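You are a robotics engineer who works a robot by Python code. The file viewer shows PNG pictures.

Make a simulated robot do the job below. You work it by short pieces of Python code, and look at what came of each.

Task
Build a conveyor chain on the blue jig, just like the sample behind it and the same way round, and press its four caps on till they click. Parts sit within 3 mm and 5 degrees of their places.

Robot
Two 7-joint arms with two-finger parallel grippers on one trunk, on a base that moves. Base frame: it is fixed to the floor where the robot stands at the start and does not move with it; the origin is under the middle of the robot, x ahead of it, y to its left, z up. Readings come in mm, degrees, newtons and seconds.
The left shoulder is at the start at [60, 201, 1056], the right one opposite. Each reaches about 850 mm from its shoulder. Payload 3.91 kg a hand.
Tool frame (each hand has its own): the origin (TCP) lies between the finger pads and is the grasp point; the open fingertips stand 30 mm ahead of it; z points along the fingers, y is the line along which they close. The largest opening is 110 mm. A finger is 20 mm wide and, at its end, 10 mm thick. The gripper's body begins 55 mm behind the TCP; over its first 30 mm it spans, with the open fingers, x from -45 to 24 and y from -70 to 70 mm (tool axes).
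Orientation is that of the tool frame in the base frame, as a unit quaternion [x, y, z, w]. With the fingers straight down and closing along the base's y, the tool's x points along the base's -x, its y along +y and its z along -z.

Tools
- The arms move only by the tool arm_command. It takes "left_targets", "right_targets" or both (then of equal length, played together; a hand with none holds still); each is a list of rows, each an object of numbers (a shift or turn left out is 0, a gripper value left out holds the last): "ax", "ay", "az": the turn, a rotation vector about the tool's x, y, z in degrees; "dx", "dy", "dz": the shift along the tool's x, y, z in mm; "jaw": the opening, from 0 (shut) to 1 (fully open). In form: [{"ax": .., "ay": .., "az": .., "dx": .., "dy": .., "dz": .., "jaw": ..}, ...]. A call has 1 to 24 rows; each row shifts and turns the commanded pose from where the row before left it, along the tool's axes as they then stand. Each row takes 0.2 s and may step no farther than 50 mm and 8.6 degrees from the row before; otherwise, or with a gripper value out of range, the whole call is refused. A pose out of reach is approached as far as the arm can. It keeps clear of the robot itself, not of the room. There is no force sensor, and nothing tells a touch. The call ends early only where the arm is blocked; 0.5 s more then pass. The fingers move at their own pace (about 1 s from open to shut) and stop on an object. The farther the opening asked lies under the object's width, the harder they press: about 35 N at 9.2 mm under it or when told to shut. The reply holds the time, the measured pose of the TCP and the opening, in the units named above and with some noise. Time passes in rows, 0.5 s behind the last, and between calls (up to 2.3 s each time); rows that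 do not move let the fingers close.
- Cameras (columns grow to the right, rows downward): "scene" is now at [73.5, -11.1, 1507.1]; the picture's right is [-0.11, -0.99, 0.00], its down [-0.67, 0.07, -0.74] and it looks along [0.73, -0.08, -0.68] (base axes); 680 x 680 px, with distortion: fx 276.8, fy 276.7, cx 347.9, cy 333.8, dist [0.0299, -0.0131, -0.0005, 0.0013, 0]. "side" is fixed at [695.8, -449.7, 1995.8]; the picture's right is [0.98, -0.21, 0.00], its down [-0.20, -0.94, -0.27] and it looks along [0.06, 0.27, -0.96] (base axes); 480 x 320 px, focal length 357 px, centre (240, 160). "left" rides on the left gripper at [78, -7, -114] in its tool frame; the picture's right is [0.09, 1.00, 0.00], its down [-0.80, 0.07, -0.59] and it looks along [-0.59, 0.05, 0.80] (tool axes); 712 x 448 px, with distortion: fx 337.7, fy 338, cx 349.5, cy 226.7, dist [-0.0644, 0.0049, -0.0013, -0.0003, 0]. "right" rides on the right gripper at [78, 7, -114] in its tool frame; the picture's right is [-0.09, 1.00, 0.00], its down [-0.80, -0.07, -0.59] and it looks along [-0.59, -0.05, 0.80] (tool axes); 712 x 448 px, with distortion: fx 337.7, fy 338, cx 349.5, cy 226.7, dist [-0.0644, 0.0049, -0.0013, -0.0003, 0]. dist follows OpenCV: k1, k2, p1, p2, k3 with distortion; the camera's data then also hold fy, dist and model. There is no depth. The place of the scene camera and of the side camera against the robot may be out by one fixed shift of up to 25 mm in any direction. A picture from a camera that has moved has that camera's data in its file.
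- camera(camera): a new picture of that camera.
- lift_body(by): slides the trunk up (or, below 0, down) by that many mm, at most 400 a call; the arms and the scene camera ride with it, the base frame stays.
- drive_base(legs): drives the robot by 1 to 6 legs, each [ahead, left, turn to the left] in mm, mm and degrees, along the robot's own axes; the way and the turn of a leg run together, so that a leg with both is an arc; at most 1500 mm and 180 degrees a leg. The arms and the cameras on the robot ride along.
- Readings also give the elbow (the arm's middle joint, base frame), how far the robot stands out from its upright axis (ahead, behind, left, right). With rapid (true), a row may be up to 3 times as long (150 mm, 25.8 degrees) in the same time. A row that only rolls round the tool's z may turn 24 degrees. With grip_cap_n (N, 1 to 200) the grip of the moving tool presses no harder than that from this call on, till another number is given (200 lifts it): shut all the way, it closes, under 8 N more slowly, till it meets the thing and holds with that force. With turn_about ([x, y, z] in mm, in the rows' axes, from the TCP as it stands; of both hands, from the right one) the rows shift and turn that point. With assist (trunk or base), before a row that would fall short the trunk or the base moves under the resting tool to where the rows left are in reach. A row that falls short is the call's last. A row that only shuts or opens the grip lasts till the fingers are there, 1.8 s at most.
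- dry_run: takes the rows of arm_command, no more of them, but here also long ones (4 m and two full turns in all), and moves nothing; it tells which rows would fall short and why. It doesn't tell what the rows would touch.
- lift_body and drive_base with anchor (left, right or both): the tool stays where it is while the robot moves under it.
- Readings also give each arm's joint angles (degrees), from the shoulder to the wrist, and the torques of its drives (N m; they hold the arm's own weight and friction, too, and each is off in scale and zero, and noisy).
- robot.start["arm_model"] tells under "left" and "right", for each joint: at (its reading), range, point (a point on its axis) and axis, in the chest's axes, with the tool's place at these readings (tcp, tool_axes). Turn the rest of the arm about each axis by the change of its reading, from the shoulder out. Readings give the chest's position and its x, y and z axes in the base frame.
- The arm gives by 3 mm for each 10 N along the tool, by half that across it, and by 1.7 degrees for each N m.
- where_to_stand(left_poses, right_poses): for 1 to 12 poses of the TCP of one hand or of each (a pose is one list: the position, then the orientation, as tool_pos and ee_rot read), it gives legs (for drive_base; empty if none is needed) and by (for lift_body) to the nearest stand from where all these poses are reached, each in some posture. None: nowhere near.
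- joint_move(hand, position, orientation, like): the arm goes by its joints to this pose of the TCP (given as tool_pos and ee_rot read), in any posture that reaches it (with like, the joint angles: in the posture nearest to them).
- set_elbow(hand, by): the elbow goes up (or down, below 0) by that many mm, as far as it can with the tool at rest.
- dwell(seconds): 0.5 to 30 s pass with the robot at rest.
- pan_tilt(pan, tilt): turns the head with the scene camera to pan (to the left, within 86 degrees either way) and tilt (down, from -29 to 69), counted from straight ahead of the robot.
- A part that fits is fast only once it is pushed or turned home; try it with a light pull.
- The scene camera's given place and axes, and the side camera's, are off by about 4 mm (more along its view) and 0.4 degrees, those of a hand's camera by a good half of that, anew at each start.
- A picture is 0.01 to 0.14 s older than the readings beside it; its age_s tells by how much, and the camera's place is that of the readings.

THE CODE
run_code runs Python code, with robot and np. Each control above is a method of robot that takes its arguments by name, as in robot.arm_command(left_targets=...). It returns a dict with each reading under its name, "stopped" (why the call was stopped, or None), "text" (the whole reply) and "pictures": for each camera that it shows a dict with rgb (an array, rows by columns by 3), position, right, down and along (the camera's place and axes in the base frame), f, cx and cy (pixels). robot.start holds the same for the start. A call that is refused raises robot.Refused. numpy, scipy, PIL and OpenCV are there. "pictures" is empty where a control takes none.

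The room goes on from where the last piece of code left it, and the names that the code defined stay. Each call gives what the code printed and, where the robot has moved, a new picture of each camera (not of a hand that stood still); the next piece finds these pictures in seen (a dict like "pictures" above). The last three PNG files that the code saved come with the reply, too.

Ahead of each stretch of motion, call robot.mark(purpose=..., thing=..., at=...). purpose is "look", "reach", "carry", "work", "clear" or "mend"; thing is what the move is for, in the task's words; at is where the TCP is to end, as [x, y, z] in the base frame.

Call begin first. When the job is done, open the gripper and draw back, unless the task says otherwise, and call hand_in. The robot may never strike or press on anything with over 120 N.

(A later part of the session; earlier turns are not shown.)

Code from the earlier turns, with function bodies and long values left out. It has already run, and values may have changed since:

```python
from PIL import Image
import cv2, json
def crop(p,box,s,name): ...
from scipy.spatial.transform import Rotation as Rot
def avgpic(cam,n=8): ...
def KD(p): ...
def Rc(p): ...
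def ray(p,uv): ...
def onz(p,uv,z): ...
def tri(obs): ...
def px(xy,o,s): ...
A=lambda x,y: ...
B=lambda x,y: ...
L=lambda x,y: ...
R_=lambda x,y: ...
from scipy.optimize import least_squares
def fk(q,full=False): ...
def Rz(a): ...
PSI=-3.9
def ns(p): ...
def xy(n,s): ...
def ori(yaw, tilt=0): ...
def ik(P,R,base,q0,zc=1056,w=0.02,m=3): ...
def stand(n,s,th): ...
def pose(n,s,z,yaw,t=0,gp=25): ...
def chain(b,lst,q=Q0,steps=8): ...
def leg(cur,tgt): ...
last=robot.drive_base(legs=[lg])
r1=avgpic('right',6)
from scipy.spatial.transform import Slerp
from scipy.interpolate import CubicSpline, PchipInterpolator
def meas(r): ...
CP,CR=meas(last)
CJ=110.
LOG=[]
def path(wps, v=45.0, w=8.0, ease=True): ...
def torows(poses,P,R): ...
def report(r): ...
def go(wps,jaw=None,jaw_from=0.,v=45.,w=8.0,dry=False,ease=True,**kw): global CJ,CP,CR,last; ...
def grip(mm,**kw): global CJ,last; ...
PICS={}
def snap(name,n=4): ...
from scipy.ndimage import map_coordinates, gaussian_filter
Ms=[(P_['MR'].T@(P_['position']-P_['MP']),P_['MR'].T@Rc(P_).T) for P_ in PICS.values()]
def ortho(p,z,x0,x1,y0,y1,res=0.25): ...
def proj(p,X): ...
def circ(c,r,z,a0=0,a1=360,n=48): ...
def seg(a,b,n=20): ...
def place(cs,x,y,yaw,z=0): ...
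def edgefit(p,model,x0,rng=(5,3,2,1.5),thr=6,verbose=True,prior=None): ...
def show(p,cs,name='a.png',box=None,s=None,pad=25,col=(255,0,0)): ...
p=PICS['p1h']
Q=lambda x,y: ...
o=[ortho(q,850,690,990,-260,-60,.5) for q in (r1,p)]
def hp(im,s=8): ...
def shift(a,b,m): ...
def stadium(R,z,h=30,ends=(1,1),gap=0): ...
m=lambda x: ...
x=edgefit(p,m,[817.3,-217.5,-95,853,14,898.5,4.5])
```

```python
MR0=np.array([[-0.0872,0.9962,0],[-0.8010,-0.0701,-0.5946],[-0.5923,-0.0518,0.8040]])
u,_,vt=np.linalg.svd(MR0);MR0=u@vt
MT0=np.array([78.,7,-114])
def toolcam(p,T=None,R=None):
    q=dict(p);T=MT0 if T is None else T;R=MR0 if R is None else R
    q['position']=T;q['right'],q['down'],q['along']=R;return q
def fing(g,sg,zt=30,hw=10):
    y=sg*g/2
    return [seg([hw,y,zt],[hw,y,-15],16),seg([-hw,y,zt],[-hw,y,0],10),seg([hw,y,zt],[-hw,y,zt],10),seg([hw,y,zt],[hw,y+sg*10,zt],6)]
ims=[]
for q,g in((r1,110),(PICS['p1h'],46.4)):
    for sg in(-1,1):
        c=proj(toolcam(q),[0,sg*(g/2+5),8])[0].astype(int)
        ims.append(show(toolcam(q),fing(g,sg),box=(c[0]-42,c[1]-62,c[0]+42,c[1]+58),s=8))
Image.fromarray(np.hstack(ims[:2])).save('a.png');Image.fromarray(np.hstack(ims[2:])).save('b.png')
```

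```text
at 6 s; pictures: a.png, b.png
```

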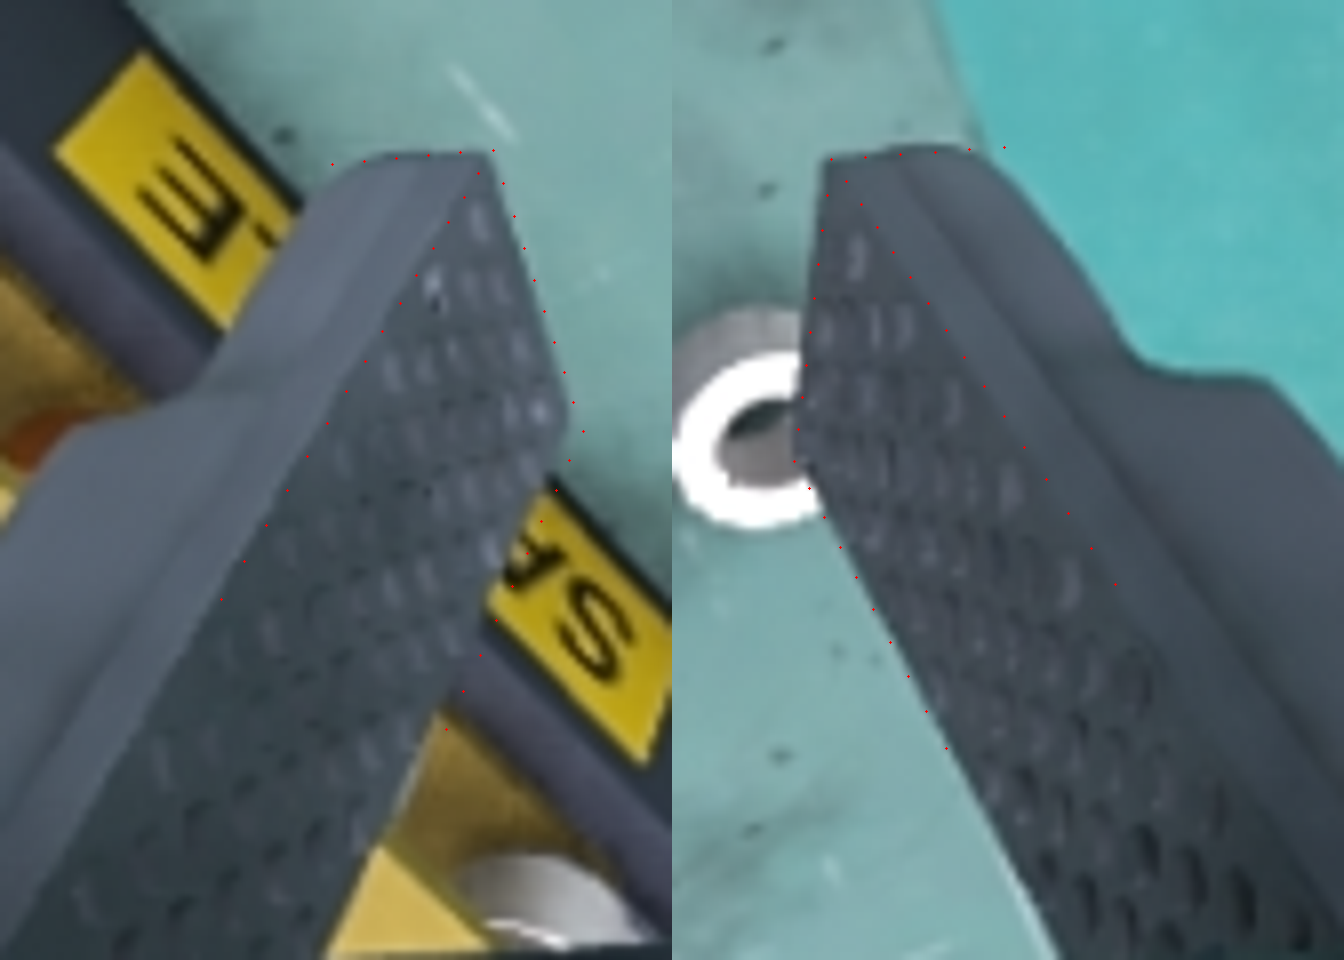

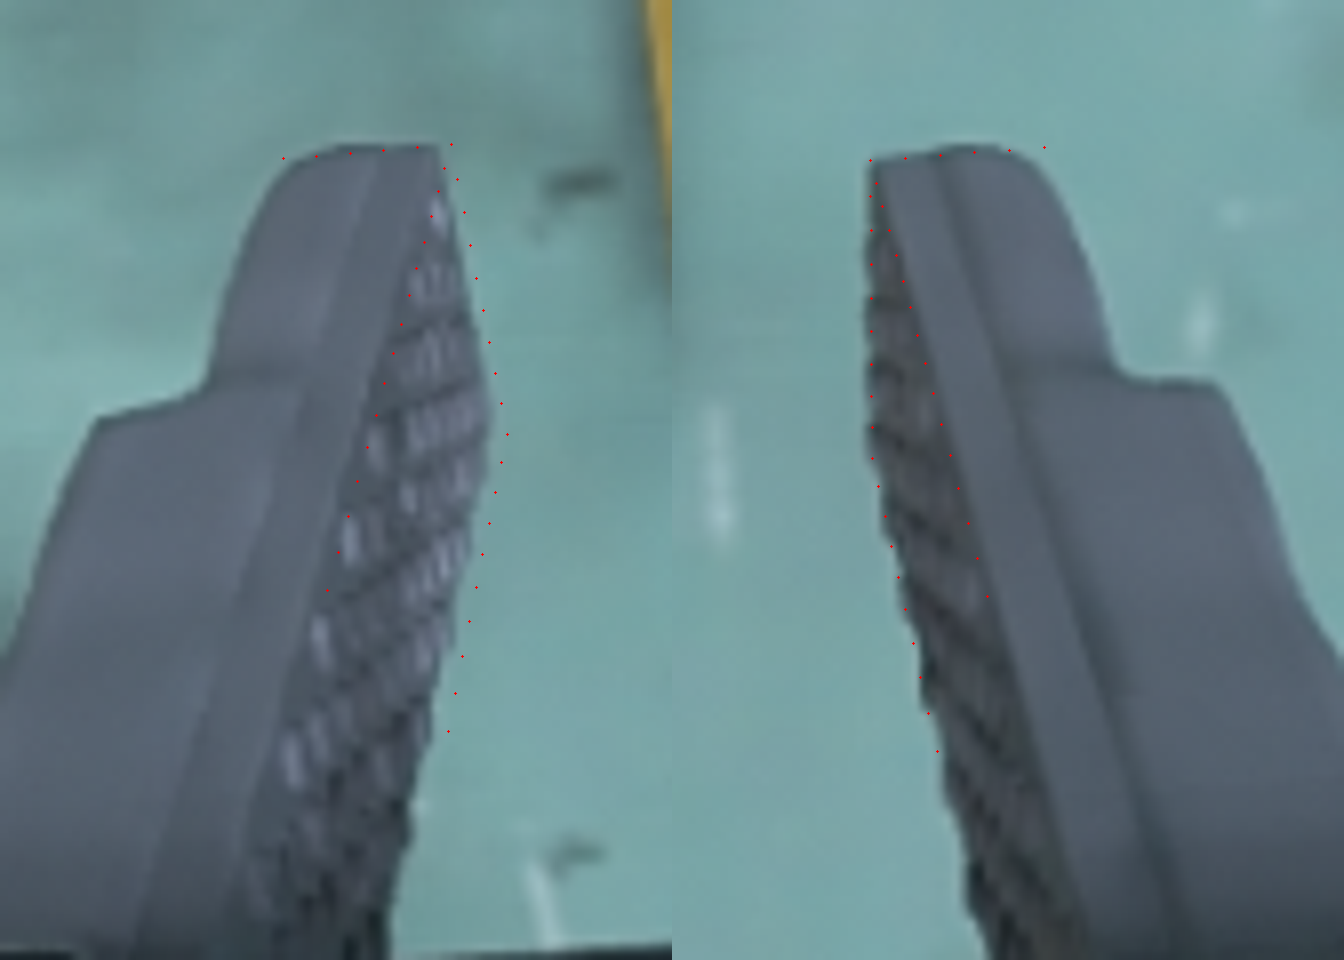

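```python
MT=np.array([78.,7.35,-114]);MRm=MR0.copy()
def settcp(p):
    if 'TP' not in p:
        R=Rc(p).T@MR0;u,_,vt=np.linalg.svd(R);p['TR']=u@vt;p['TP']=p['position']-p['TR']@MT0
    recam(p)
def recam(p):
    p['position']=p['TP']+p['TR']@MT;p['right'],p['down'],p['along']=MRm@p['TR'].T
for q in PICS.values(): settcp(q)
def rv(R): return np.degrees(Rot.from_matrix(R).as_rotvec())
def snap(name,n=4):
    p=avgpic('right',n);p['CP']=CP.copy();p['CR']=CR.copy();p['MP'],p['MR']=meas(last);p['gap']=last['right_finger_gap'];settcp(p);PICS[name]=p
    print(name,'cam-tcp',p['TP'].round(2),'-cmd',(p['TP']-CP).round(2),rv(p['TR']@CR.T).round(2));return p
def corr(p,P,R):
    # command that brings the hand, as seen in picture p, to pose P,R
    return np.array(P,float)-(p['TP']-p['CP']),(p['TR']@p['CR'].T).T@R
p=PICS['p1h'];print((p['TP']-p['CP']).round(2),rv(p['TR']@p['CR'].T).round(2))
pinm=lambda x:place(stadium(x[4],x[3])+[circ((30,0),x[6],x[5]),circ((-30,0),x[6],x[5])],*x[:3])
xP1=edgefit(p,pinm,x)
P,R=corr(p,[xP1[0],xP1[1],880.2],ori(xP1[2]))
go([(P+[0,0,35],R),(P,R)],v=30)
p=snap('p1d');x=edgefit(p,pinm,xP1);show(p,pinm(x),pad=50)
print('in tool',(p['TR'].T@(np.r_[x[:2],x[3]]-p['TP'])).round(2))
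```

```text
[-0.76 -1.8   1.1 ] [0.13 0.33 0.05]
fit [ 817.07 -217.21  -95.03  852.32   14.91  899.12    4.61] n 190/204 med|e| 0.13 px
t 7.7 tcp [ 818.  -216.6  879.8] err [ 0.2 -1.2  0.7] [-0.04  0.17  0.46] gap 46.1 q [43.8, 19.5, -18.5, 105.2, -6.2, 38.8, -79.8] chest z 1056.0 
p1d cam-tcp [ 817.1  -216.94  881.48] -cmd [-0.73 -1.52  2.39] [-0.05  0.23  0.21]
fit [ 816.39 -217.65  -95.13  852.63   14.98  899.3     4.75] n 149/204 med|e| 0.14 px
in tool [ 0.68  0.7  28.85]
at 8 s; pictures: scene, right, side, a.png
```

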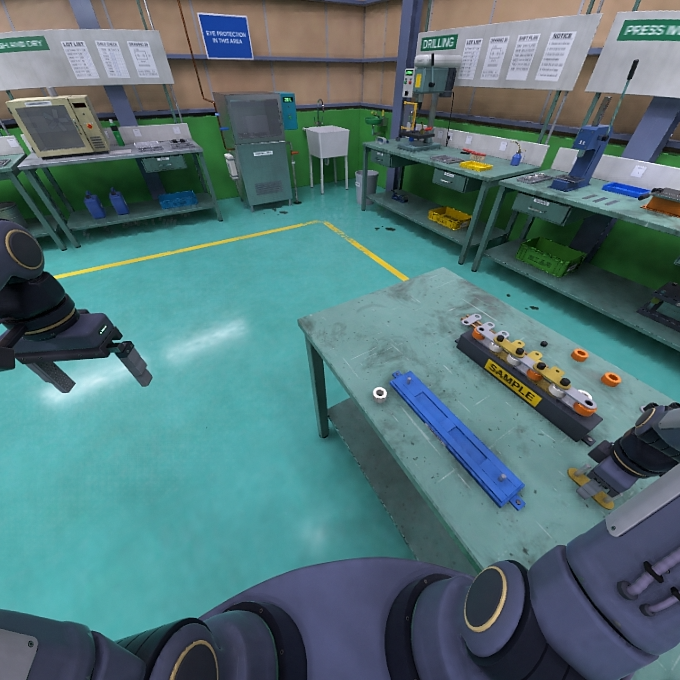

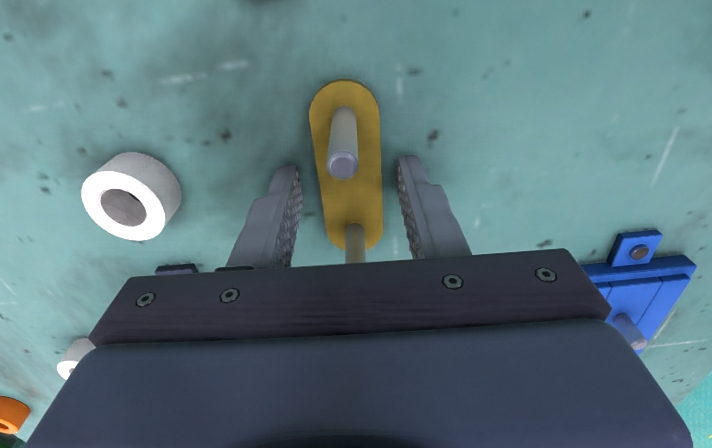

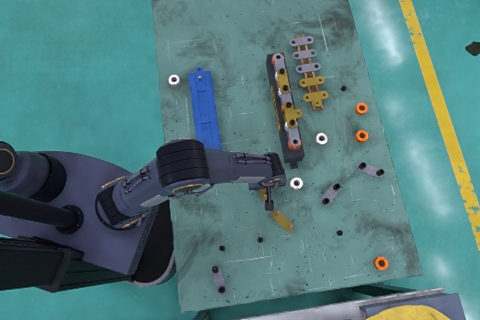

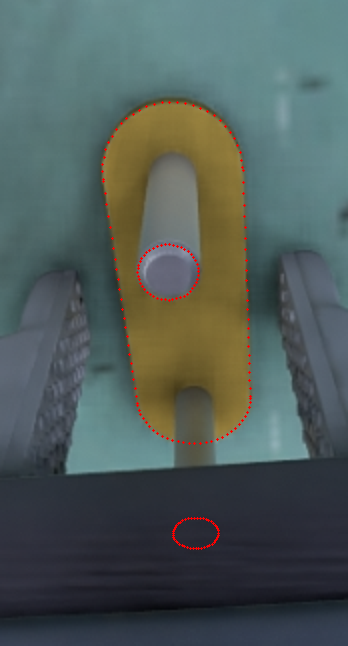

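```python
def closeat(dP,mm,**kw):
    global CP,CJ,last
    rows=torows([(CP+dP,CR)],CP,CR)+[{'jaw':mm/110.}]
    last=robot.arm_command(right_targets=rows,**kw);CP=CP+dP;CJ=mm
    LOG.append((CP,CR,{k:x for k,x in last.items() if k!='pictures'}));report(last)
closeat(np.array([-0.6,-0.6,-1.0]),18)
p=snap('p1g');x=edgefit(p,pinm,x);show(p,pinm(x),pad=50)
print('in tool',(p['TR'].T@(np.r_[x[:2],x[3]]-p['TP'])).round(2))
for l in LOG: print(l[2]['right_joint torques'])
```

```text
t 8.5 tcp [ 813.9 -214.9  880.5] err [-3.3  1.1  2.4] [ 0.21  0.24 -0.02] gap 29.2 q [43.9, 19.3, -18.4, 105.6, -5.9, 38.6, -79.9] chest z 1055.9 
p1g cam-tcp [ 814.78 -216.15  879.84] -cmd [-2.45 -0.13  1.75] [ 0.09  0.31 -0.11]
fit [ 814.91 -216.61  -95.19  851.02   14.97  897.78    4.75] n 144/204 med|e| 0.13 px
in tool [ 0.43 -0.15 28.82]
[-1.43, -14.67, 0.75, -5.85, 0.01, 0.13, 0.01]
[-1.91, -15.95, 0.57, -3.08, 0.02, 0.23, 0.04]
[-1.2, -15.06, 0.33, -3.84, -0.1, -0.57, -0.01]
at 9 s; pictures: scene, right, side, a.png
```

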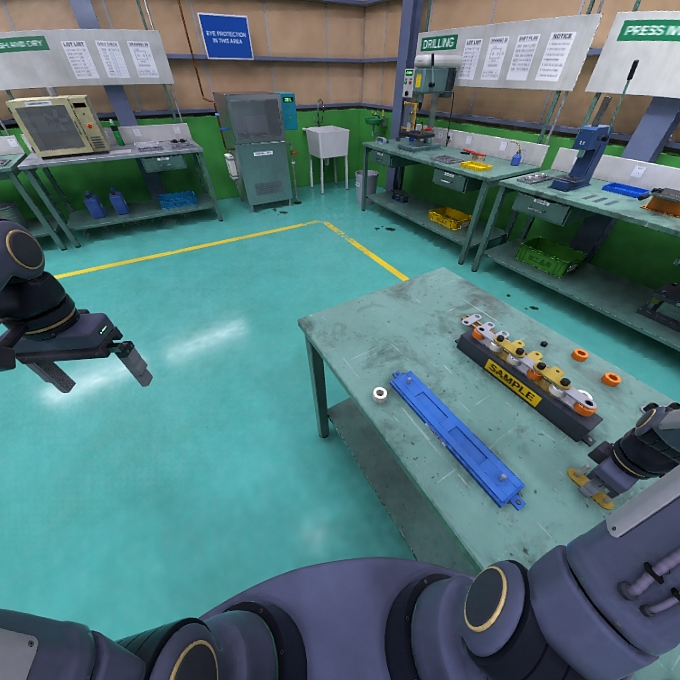

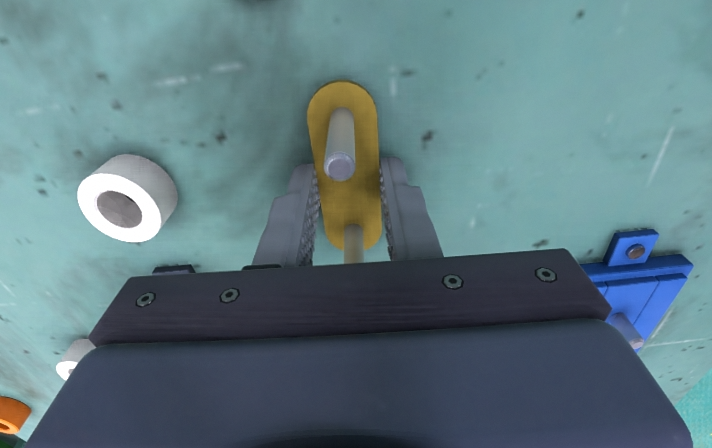

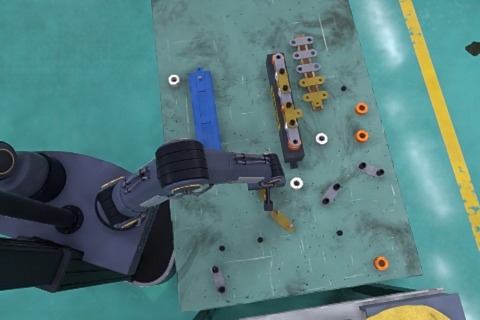

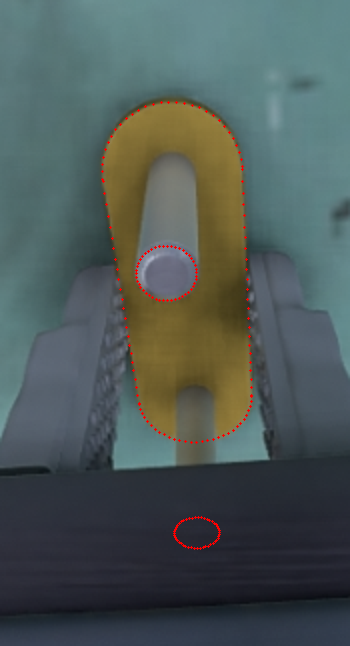

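```python
J5=lambda x,y:px((x,y),(230,0),5)
c2=[J5(365,295),J5(467,232),J5(648,552),J5(554,607)];c1=[J5(606,698),J5(697,645),J5(840,895),J5(753,938)]
for z in (858,860,862,864,866):
    a=onz(r1,c2,z);b=onz(r1,c1,z);print(z,a.mean(0).round(1),b.mean(0).round(1),np.linalg.norm(a.mean(0)-b.mean(0)).round(2),[np.linalg.norm(q[i]-q[i-1]).round(1) for q in(a,b) for i in range(4)])
for z in (882,884,886): a=onz(r1,[J5(296,93),J5(866,1059)],z);print(z,a.round(1).tolist(),np.linalg.norm(a[0]-a[1]).round(2))
pg=PICS['p1d'];print(tri([(r1,J5(296,93)),(pg,(639,342))]),tri([(r1,J5(120,45)),(pg,(585,279))]))
crop(pg,(560,215,712,375),7,'a.png');crop(PICS['p1h'],(490,175,630,290),8,'b.png')
```

```text
858 [671.5  -8.6 858. ] [679.4 112.2 858. ] 121.1 [np.float64(92.3), np.float64(29.8), np.float64(91.2), np.float64(29.8), np.float64(90.6), np.float64(29.8), np.float64(91.2), np.float64(30.0)]
860 [671.2  -9.  860. ] [679.1 111.3 860. ] 120.57 [np.float64(91.8), np.float64(29.7), np.float64(90.8), np.float64(29.7), np.float64(90.2), np.float64(29.7), np.float64(90.8), np.float64(29.8)]
862 [670.8  -9.3 862. ] [678.7 110.5 862. ] 120.04 [np.float64(91.4), np.float64(29.5), np.float64(90.4), np.float64(29.6), np.float64(89.8), np.float64(29.5), np.float64(90.4), np.float64(29.7)]
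864 [670.5  -9.7 864. ] [678.3 109.6 864. ] 119.51 [np.float64(91.0), np.float64(29.4), np.float64(90.0), np.float64(29.4), np.float64(89.4), np.float64(29.4), np.float64(90.0), np.float64(29.6)]
866 [670.1 -10.  866. ] [677.9 108.7 866. ] 118.99 [np.float64(90.6), np.float64(29.3), np.float64(89.6), np.float64(29.3), np.float64(89.0), np.float64(29.3), np.float64(89.7), np.float64(29.5)]
882 [[665.5, -99.6, 882.0], [683.9, 200.3, 882.0]] 300.47
884 [[665.1, -99.5, 884.0], [683.5, 199.0, 884.0]] 299.09
886 [[664.8, -99.5, 886.0], [683.0, 197.7, 886.0]] 297.71
(array([ 664.16939644, -100.16779803,  884.79066973]), [array([ 0.2, -1. ]), array([-1.6,  1. ])]) (array([ 694.11367202, -133.1604277 ,  860.9770975 ]), [array([ 0.5, -3. ]), array([-4.7,  3.5])])
at 9 s; pictures: a.png, b.png
```

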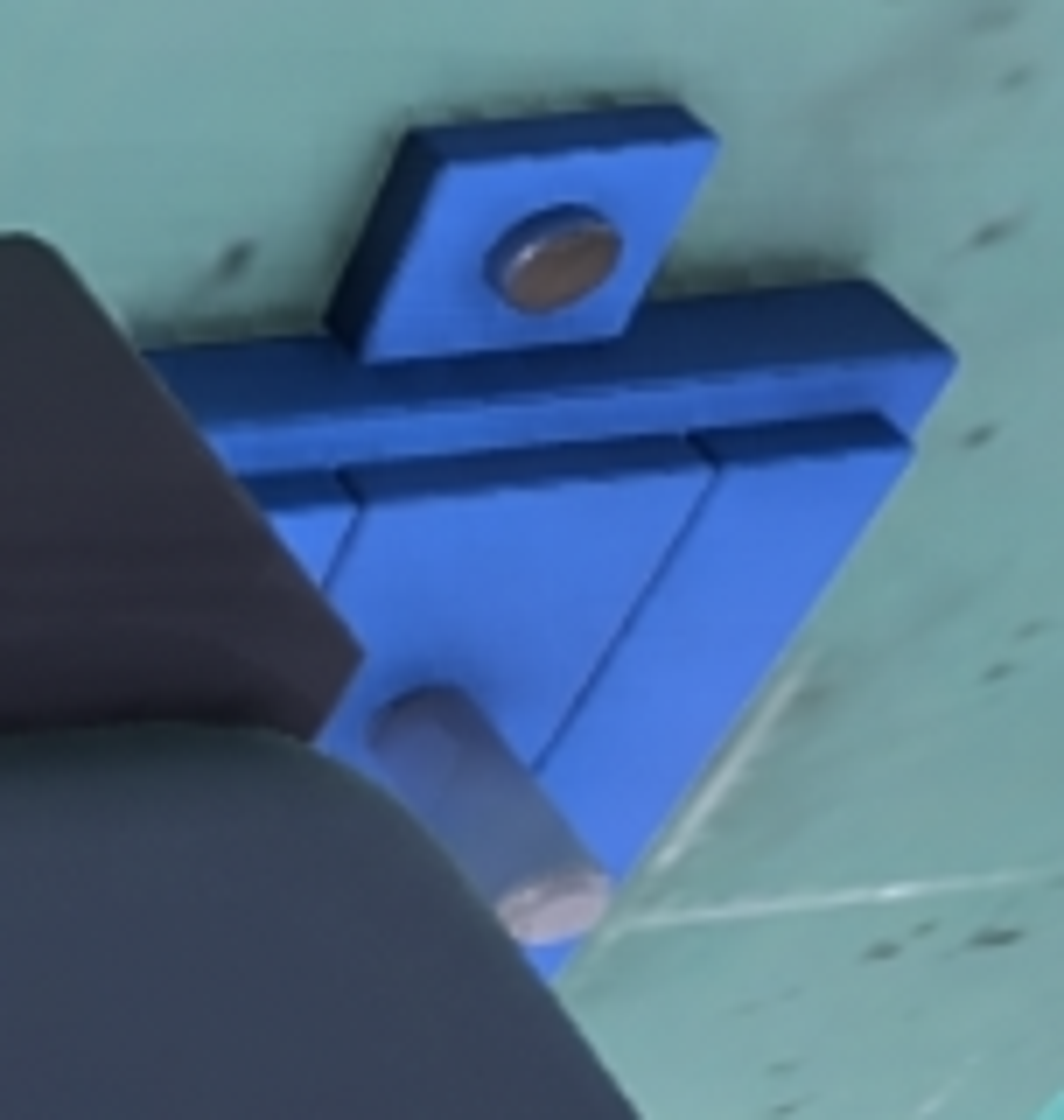

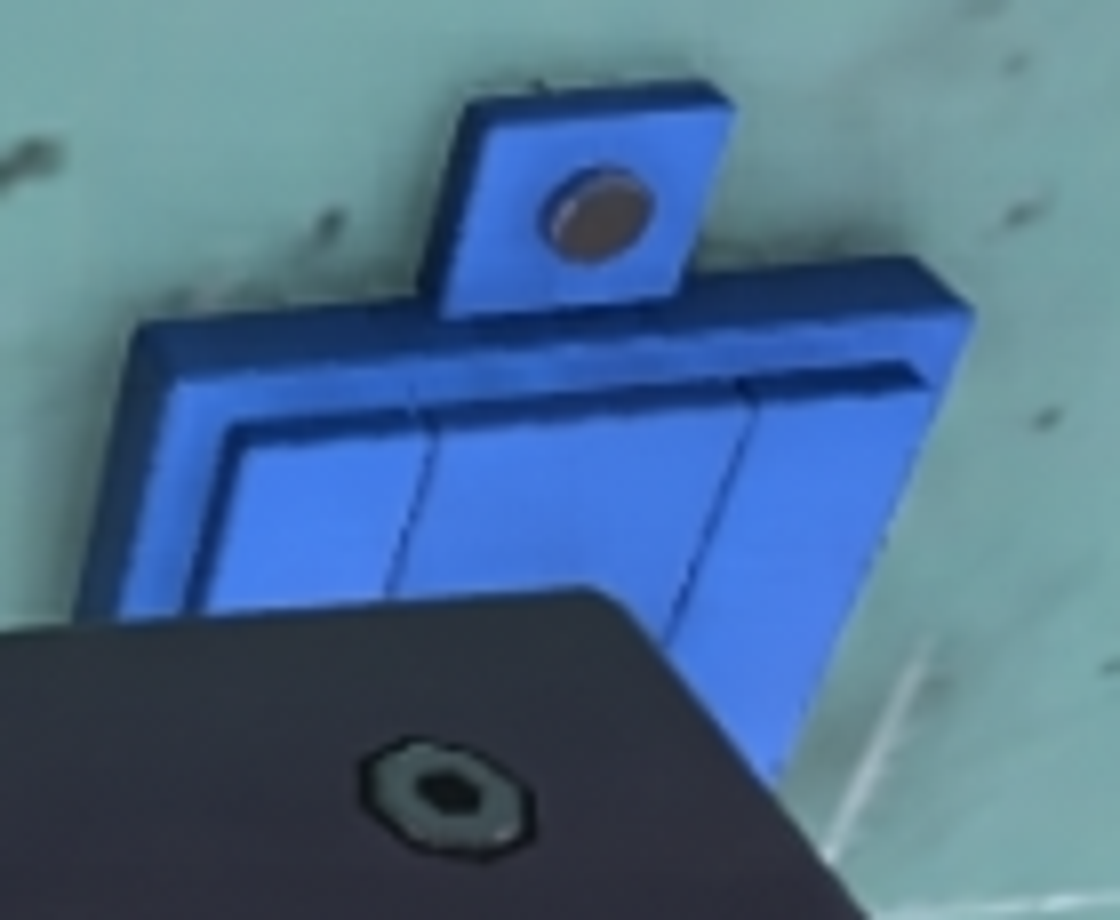

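```python
robot.mark(purpose='carry',thing='first yellow pin link',at=[679,110,892])
R=ori(-93.6)
go([(CP+[-3,6,40],CR),([760,-100,960],R),([679,110.5,945],R)])
p=snap('p1j');crop(p,(230,0,470,270),4.5,'a.png')
```

```text
t 11.9 tcp [678.9 109.3 945.1] err [-0.1 -1.2  0.1] [ 0.25  0.07 -0.13] gap 29.1 q [1.3, 28.0, -4.4, 98.4, -22.4, 53.8, -16.7] chest z 1056.1 
p1j cam-tcp [679.77 108.42 946.73] -cmd [ 0.77 -2.08  1.73] [ 0.17 -0.05 -0.07]
at 12 s; pictures: scene, right, side, a.png
```

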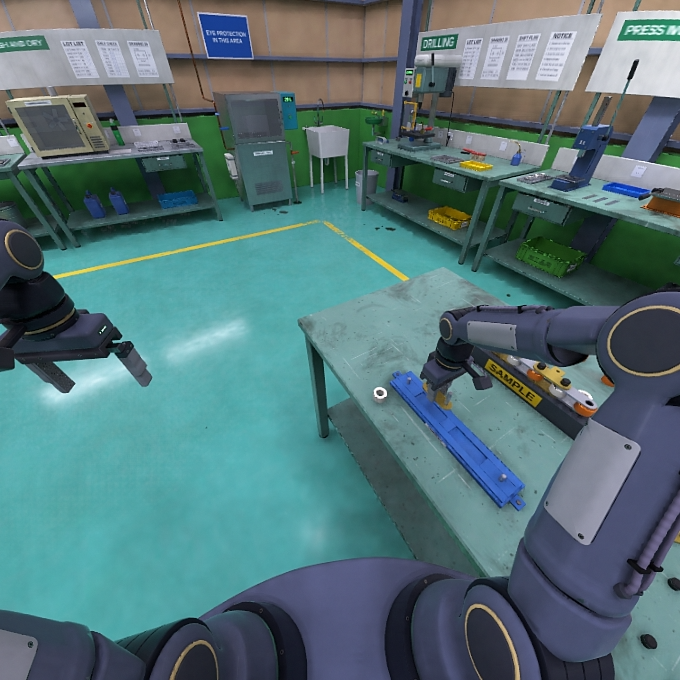

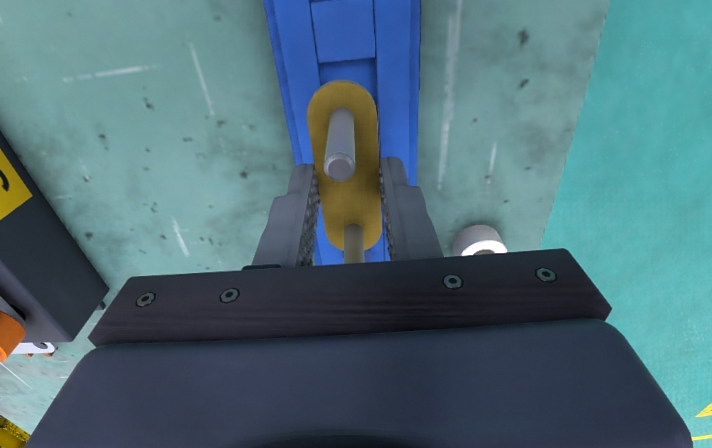

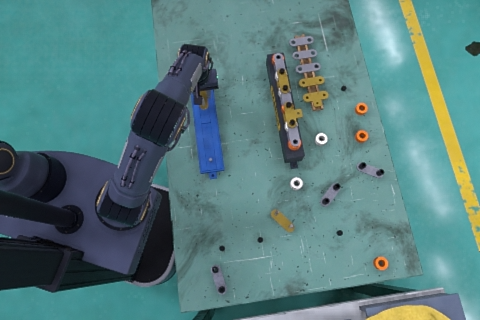

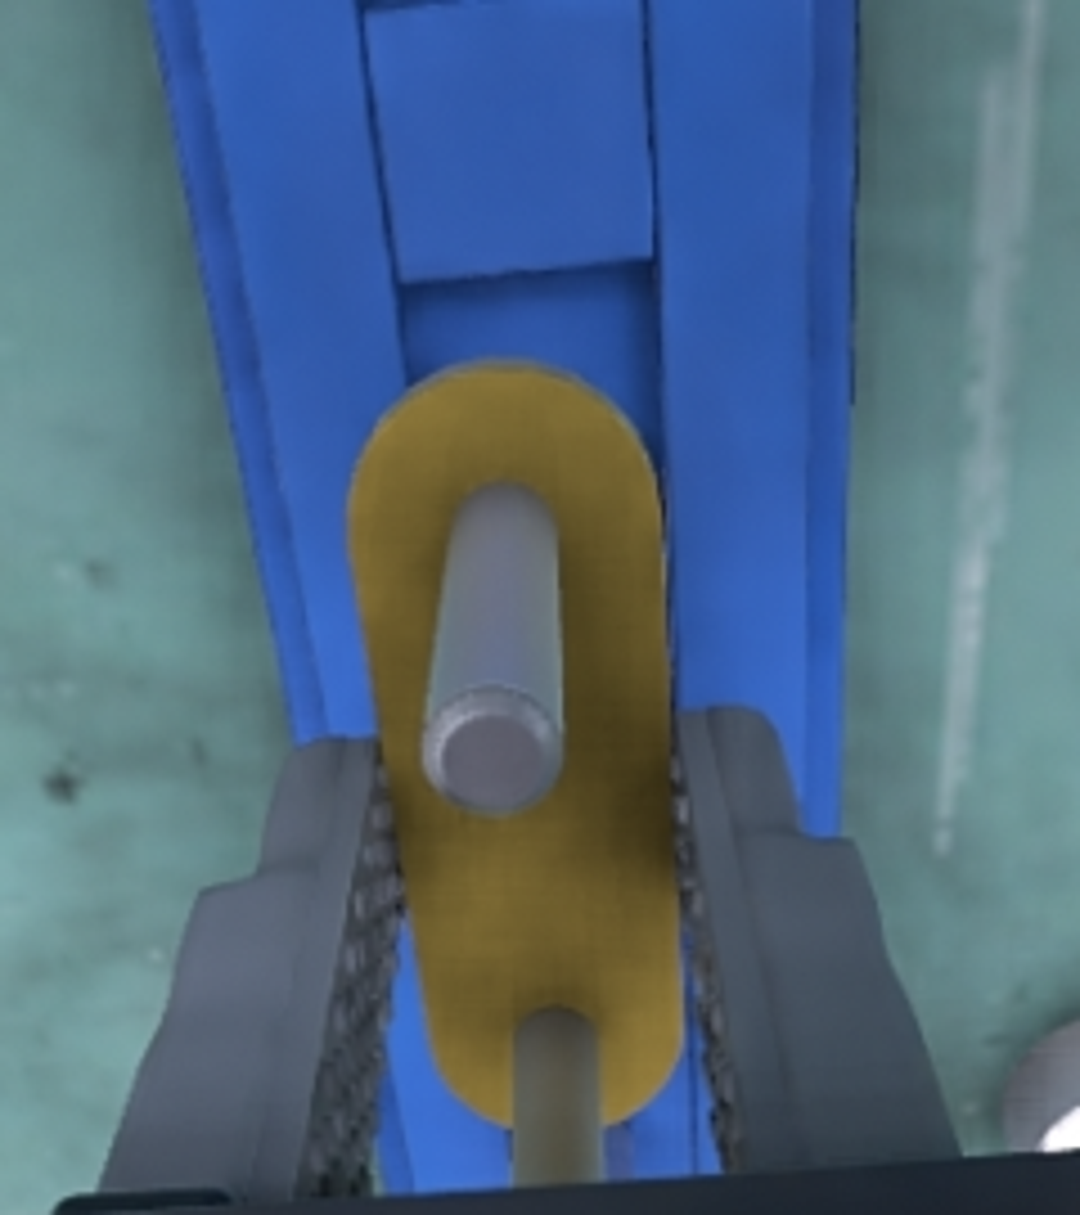

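```python
ZT=850.
def height(p,uvb,uvt,z0=ZT):
    b=onz(p,uvb,z0)[0];zs=np.arange(z0,z0+70,.05);d=ray(p,uvt)[0];t=(zs-p['position'][2])/d[2];X=p['position']+d*t[:,None]
    e=np.linalg.norm(X[:,:2]-b[:2],axis=1);return zs[e.argmin()].round(2),e.min().round(2)
G=lambda x,y:px((x,y),(560,215),7)
print(height(pg,G(868,280),G(958,357)),height(pg,G(878,412),G(913,448),860),height(pg,G(688,435),G(720,467),860))
def tmask(p):
    a=cv2.GaussianBlur(p['rgb'].astype(np.float32),(0,0),2.0);r,g,b=a[...,0],a[...,1],a[...,2]
    m=((g-r)>0.035*g+1)&((g-b)>-0.07*g)&((g-r)<0.36*g)&(g>70)
    m=cv2.morphologyEx(m.astype(np.uint8),cv2.MORPH_CLOSE,np.ones((7,7),np.uint8))
    m[255:,80:625]=0
    return cv2.erode(m,np.ones((9,9),np.uint8))
def orth2(p,box,res,z=ZT):
    xs=np.arange(box[0],box[1],res);ys=np.arange(box[2],box[3],res);X,Y=np.meshgrid(xs,ys);Wp=np.c_[X.ravel(),Y.ravel(),np.full(X.size,z)]
    c=(Wp-p['position'])@Rc(p).T;ok=(c[:,2]>20)&(np.hypot(c[:,0],c[:,1])<1.5*c[:,2])
    uv=proj(p,Wp);uv[~ok]=-50;uv=uv.reshape(*X.shape,2).astype(np.float32)
    if 'mask' not in p: p['mask']=tmask(p)
    g=np.log(cv2.remap(p['rgb'][...,1].astype(np.float32),uv[...,0],uv[...,1],cv2.INTER_CUBIC).clip(5,300));m=cv2.remap(p['mask'],uv[...,0],uv[...,1],cv2.INTER_NEAREST).astype(np.float32)
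    n_,s_=(np.stack([X,Y],-1)@Rz(PSI)[:2,:2]).transpose(2,0,1);m*=(n_>528)&(n_<1255)&(s_>-495)&(s_<685)
    nb=lambda s:cv2.GaussianBlur(g*m,(0,0),s/res)/(cv2.GaussianBlur(m,(0,0),s/res)+1e-4)
    return (nb(.8)-nb(3.5))*m,m
def matches(p,q,box,mm=4.,res=.5,half=9,thr=.72):
    a,ma=orth2(q,box,res);b,mb=orth2(p,box,res);M=int(mm/res);H=int(half/res);out=[]
    both=cv2.erode((ma*mb).astype(np.uint8),np.ones((2*H-7,2*H-7),np.uint8));both[:H+M+1]=0;both[-H-M-1:]=0;both[:,:H+M+1]=0;both[:,-H-M-1:]=0
    if not both.any(): return out
    cs=cv2.goodFeaturesToTrack(a.astype(np.float32),400,.01,int(9/res),mask=both,blockSize=int(7/res))
    for c in ([] if cs is None else cs[:,0].astype(int)):
        x,y=c;sl=np.s_[y-H-M:y+H+M+1,x-H-M:x+H+M+1];d,v=shift(a[sl].astype(np.float32),b[sl].astype(np.float32),M)
        if v>thr:
            X=np.array([box[0]+x*res,box[2]+y*res,ZT]);out.append((X,proj(p,X+np.r_[d*res,0])[0],v))
    return out
def register(p,refs,rad=260,verbose=True,mm=5.):
    c=p['position']+p['along']*(ZT-p['position'][2])/p['along'][2];box=(c[0]-rad,c[0]+rad,c[1]-rad,c[1]+rad);P0,R0=p['TP'].copy(),p['TR'].copy()
    for it,m_ in enumerate((mm,2.)):
        ms=sum([matches(p,q,box,m_) for q in refs],[])
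        if len(ms)<5: print('few matches',len(ms));return
        X=np.array([m[0] for m in ms]);U=np.array([m[1] for m in ms]);w=np.array([(m[2]-.6)/.4 for m in ms])
        def f(x):
            p['TP']=P0+x[:3];p['TR']=Rot.from_rotvec(np.radians(x[3:])).as_matrix()@R0;recam(p)
            return np.r_[((proj(p,X)-U)*w[:,None]).ravel()/.3,x[:3]/3,x[3:]/.2]
        so=least_squares(f,np.zeros(6),loss='soft_l1');f(so.x)
    e=np.linalg.norm(proj(p,X)-U,axis=1);p['ms']=(X,U,w)
    if verbose: print('reg n',len(X),'med %.2f px'%np.median(e),'tcp',p['TP'].round(2),'-cmd',(p['TP']-p['CP']).round(2),rv(p['TR']@p['CR'].T).round(2))
for k in ('p1j','p1h'): register(PICS[k],[r1])
for k in ('p1d','p1g'): register(PICS[k],[PICS['p1h']])
p=PICS['p1j'];show(p,[p['ms'][0]],box=(0,0,712,300),s=2)
Z=lambda x,y:px((x,y),(230,0),4.5)
for z in (862,863,864):
    print(z,[ (Rz(93.6)@(q-[679,110.5,0]))[:2].round(2).tolist() for q in onz(p,[Z(365,14),Z(400,284),Z(653,257),Z(645,0),Z(203,20),Z(325,730),Z(812,20),Z(805,820),Z(404,370),Z(662,450)],z)])
```

```text
(np.float64(860.15), np.float64(0.2)) (np.float64(864.25), np.float64(0.15)) (np.float64(863.9), np.float64(0.06))
reg n 61 med 0.16 px tcp [680.47 107.28 947.58] -cmd [ 1.47 -3.22  2.58] [ 0.07 -0.01 -0.09]
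reg n 25 med 0.17 px tcp [ 813.64 -224.97  951.73] -cmd [-0.36 -0.97  1.73] [-0.03  0.3  -0.  ]
reg n 36 med 0.13 px tcp [ 818.28 -216.03  882.27] -cmd [ 0.45 -0.61  3.17] [-0.12  0.3   0.2 ]
reg n 35 med 0.14 px tcp [ 815.81 -216.19  882.29] -cmd [-1.42 -0.17  4.2 ] [ 0.01  0.29 -0.06]
862 [[75.0, 14.27], [46.44, 14.27], [46.75, -16.49], [73.54, -16.95], [76.25, 32.45], [-11.47, 33.32], [70.11, -35.51], [-32.29, -35.47], [36.41, 15.17], [23.65, -16.53]]
863 [[75.03, 14.17], [46.61, 14.17], [46.92, -16.44], [73.58, -16.89], [76.27, 32.26], [-11.01, 33.13], [70.17, -35.36], [-31.72, -35.32], [36.63, 15.07], [23.94, -16.48]]
864 [[75.06, 14.07], [46.78, 14.07], [47.09, -16.39], [73.62, -16.84], [76.3, 32.07], [-10.55, 32.93], [70.22, -35.21], [-31.15, -35.18], [36.86, 14.96], [24.23, -16.42]]
at 12 s; pictures: a.png
```

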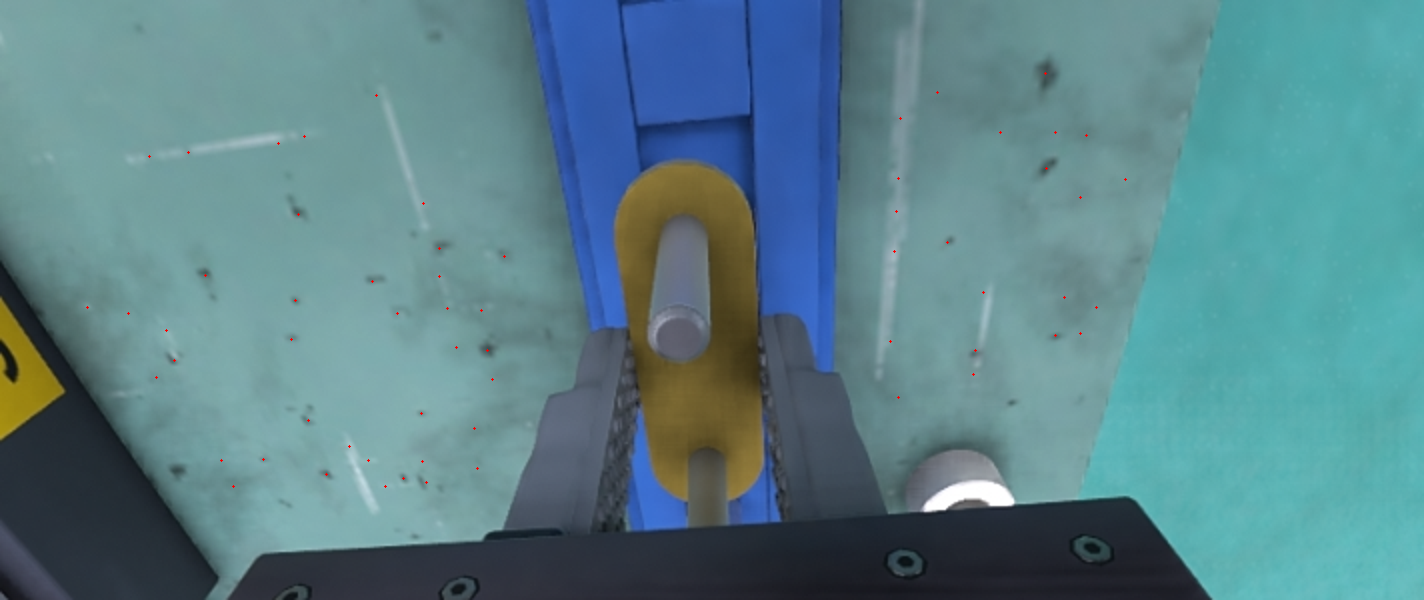

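```python
def setmount(T,R=None):
    global MT,MRm
    MT=np.array(T,float)
    if R is not None: MRm=R
    for q in PICS.values():
        q['TR']=Rc(q).T@MRm;q['TP']=q['position']-q['TR']@MT
setmount([79.1,7.45,-116.2])
def jigm(x):
    w1,w2,w3,e=x[3:7];z=864
    a=[seg([-140,s*w,zz],[170,s*w,zz],60) for s in(-1,1) for w,zz in((w2,z),(w3,860))]+[seg([u0,s*w1,z],[u0+86,s*w1,z],20) for s in(-1,1) for u0 in(-103,17)]
    a+=[seg([c+s*e,-13,z],[c+s*e,13,z],14) for c in(-60,60) for s in(-1,1)]+[circ((u,0),x[7],x[8],n=24) for u in(-150,150)]
    b=[seg([-55,s*w,zz],[15,s*w,zz],50) for s in(-1,1) for w,zz in((w2,z),(w3,860))]+[seg([-24,s*w1,z],[-15.5,s*w1,z],10) for s in(-1,1)]+[seg([-60+e,-13,z],[-60+e,13,z],20)]
    return [place(a,*x[:3]),place(b,*x[:3])]
p=PICS['p1j']
xj=edgefit([r1,p],jigm,[673.9,49.7,-93.6,15.8,33.8,38,45.8,4.8,884],rng=(1.5,1.2,1),thr=2)
show(r1,jigm(xj)[0],'a.png',s=4,box=(240,0,450,240));show(p,jigm(xj)[1],'b.png',s=6,box=(255,0,430,150))
def linkin(p,x0):
    m=lambda x:[c*[1,-1,-1] for c in place(stadium(x[4],0,ends=(0,1))+[circ((30,0),x[4],0,-88,-40,10),circ((30,0),x[4],0,40,88,10),circ((30,0),x[4],-4,-25,25,14),circ((30,0),x[5],45.2)],x[0],x[1],x[2],-x[3])]
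    q=toolcam(p,MT,MRm);x=edgefit(q,m,x0,rng=(3,2,1.5,1));return x,q,m
xl,q,m=linkin(p,[1.5,0,0,26,15,4.9]);show(q,m(xl),'c.png')
```

```text
fit [674.28  50.01 -93.45  16.25  33.58  39.65  46.28   4.85 884.23] n 632/664 med|e| 0.17 px
fit [ 1.330e+00 -1.000e-02  1.900e-01  2.632e+01  1.497e+01  5.040e+00] n 136/160 med|e| 0.23 px
at 12 s; pictures: a.png, b.png, c.png
```

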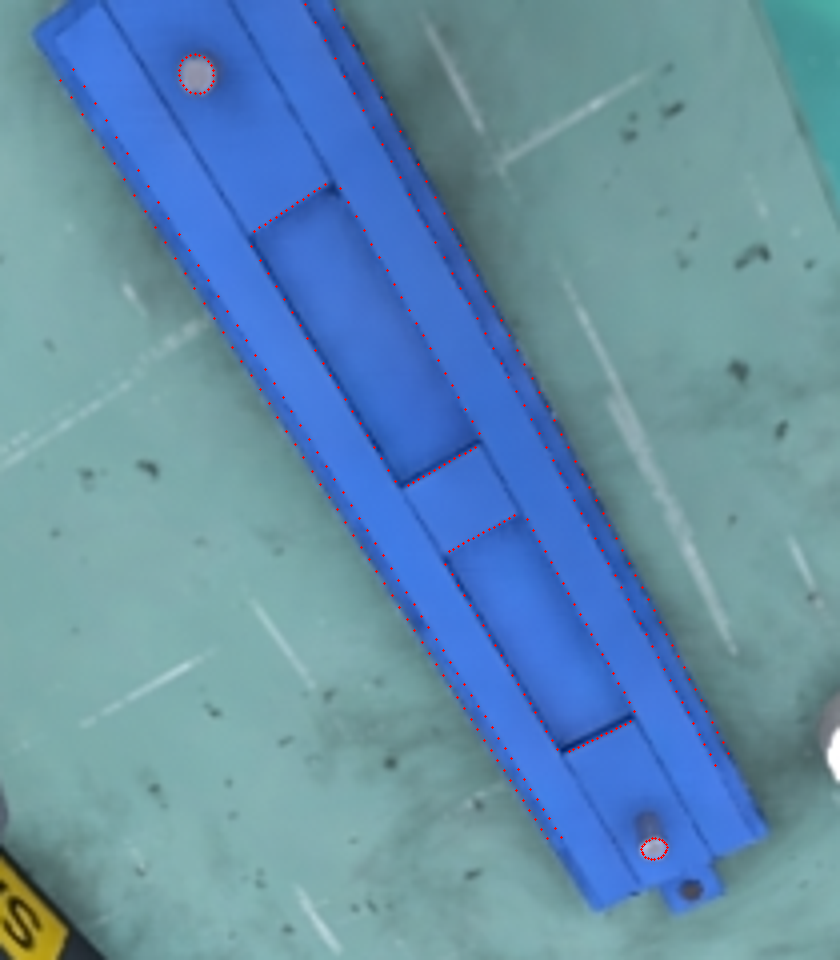

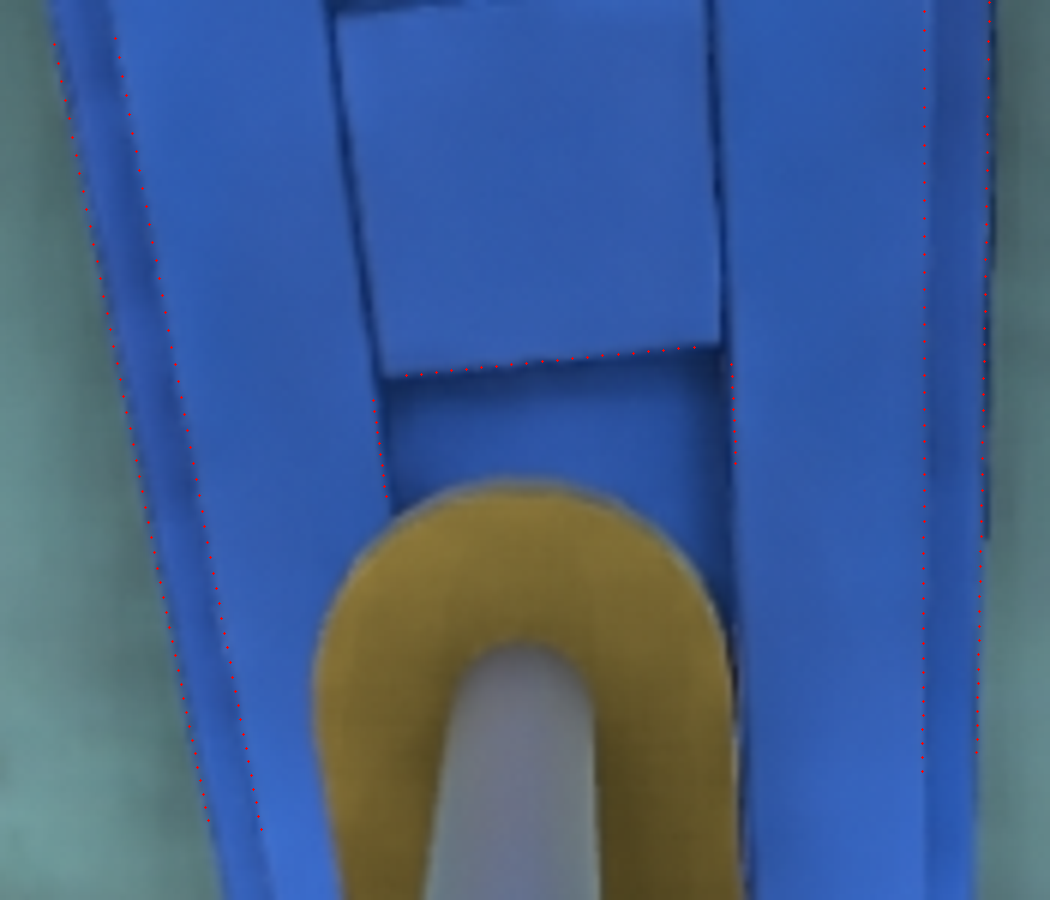

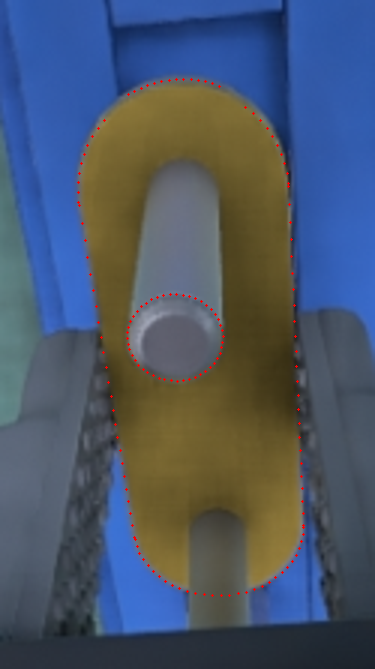

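```python
JC=np.array([xj[0],xj[1],0]);JY=xj[2]
def J(u,v=0,z=0): return JC+Rz(JY)@[u,v,z]
def toJ(X): return Rz(-JY)@(np.array(X)-JC)
def held(p,x):  # jig coords of a point given in tool frame
    return toJ(p['TP']+p['TR']@np.array(x,float))
R=ori(JY-0.15);P=J(-60,0,894.8)-R@[1.45,0,0]
P,R=corr(p,P,R);go([(P+[0,0,18],R),(P,R)],v=25)
p=snap('p1k');register(p,[PICS['p1j'],r1])
print([held(p,[1.45+u,-0.0033*u,30]).round(2) for u in(-30,30)]);crop(p,(230,0,470,270),4,'a.png')
```

```text
t 12.9 tcp [675.3 113.  896.6] err [-1.  -0.5  2.2] [ 0.31  0.07 -0.22] gap 29.1 q [2.4, 33.6, -5.4, 100.1, -23.7, 46.2, -15.3] chest z 1056.3 
p1k cam-tcp [676.96 112.31 897.05] -cmd [ 0.61 -1.16  2.63] [ 0.24 -0.09 -0.24]
reg n 87 med 0.19 px tcp [677.9  111.78 896.74] -cmd [ 1.55 -1.7   2.32] [ 0.2   0.01 -0.16]
[array([-9.0490e+01, -1.1000e-01,  8.6681e+02]), array([-3.0490e+01, -1.4000e-01,  8.6667e+02])]
at 13 s; pictures: scene, right, side, a.png
```

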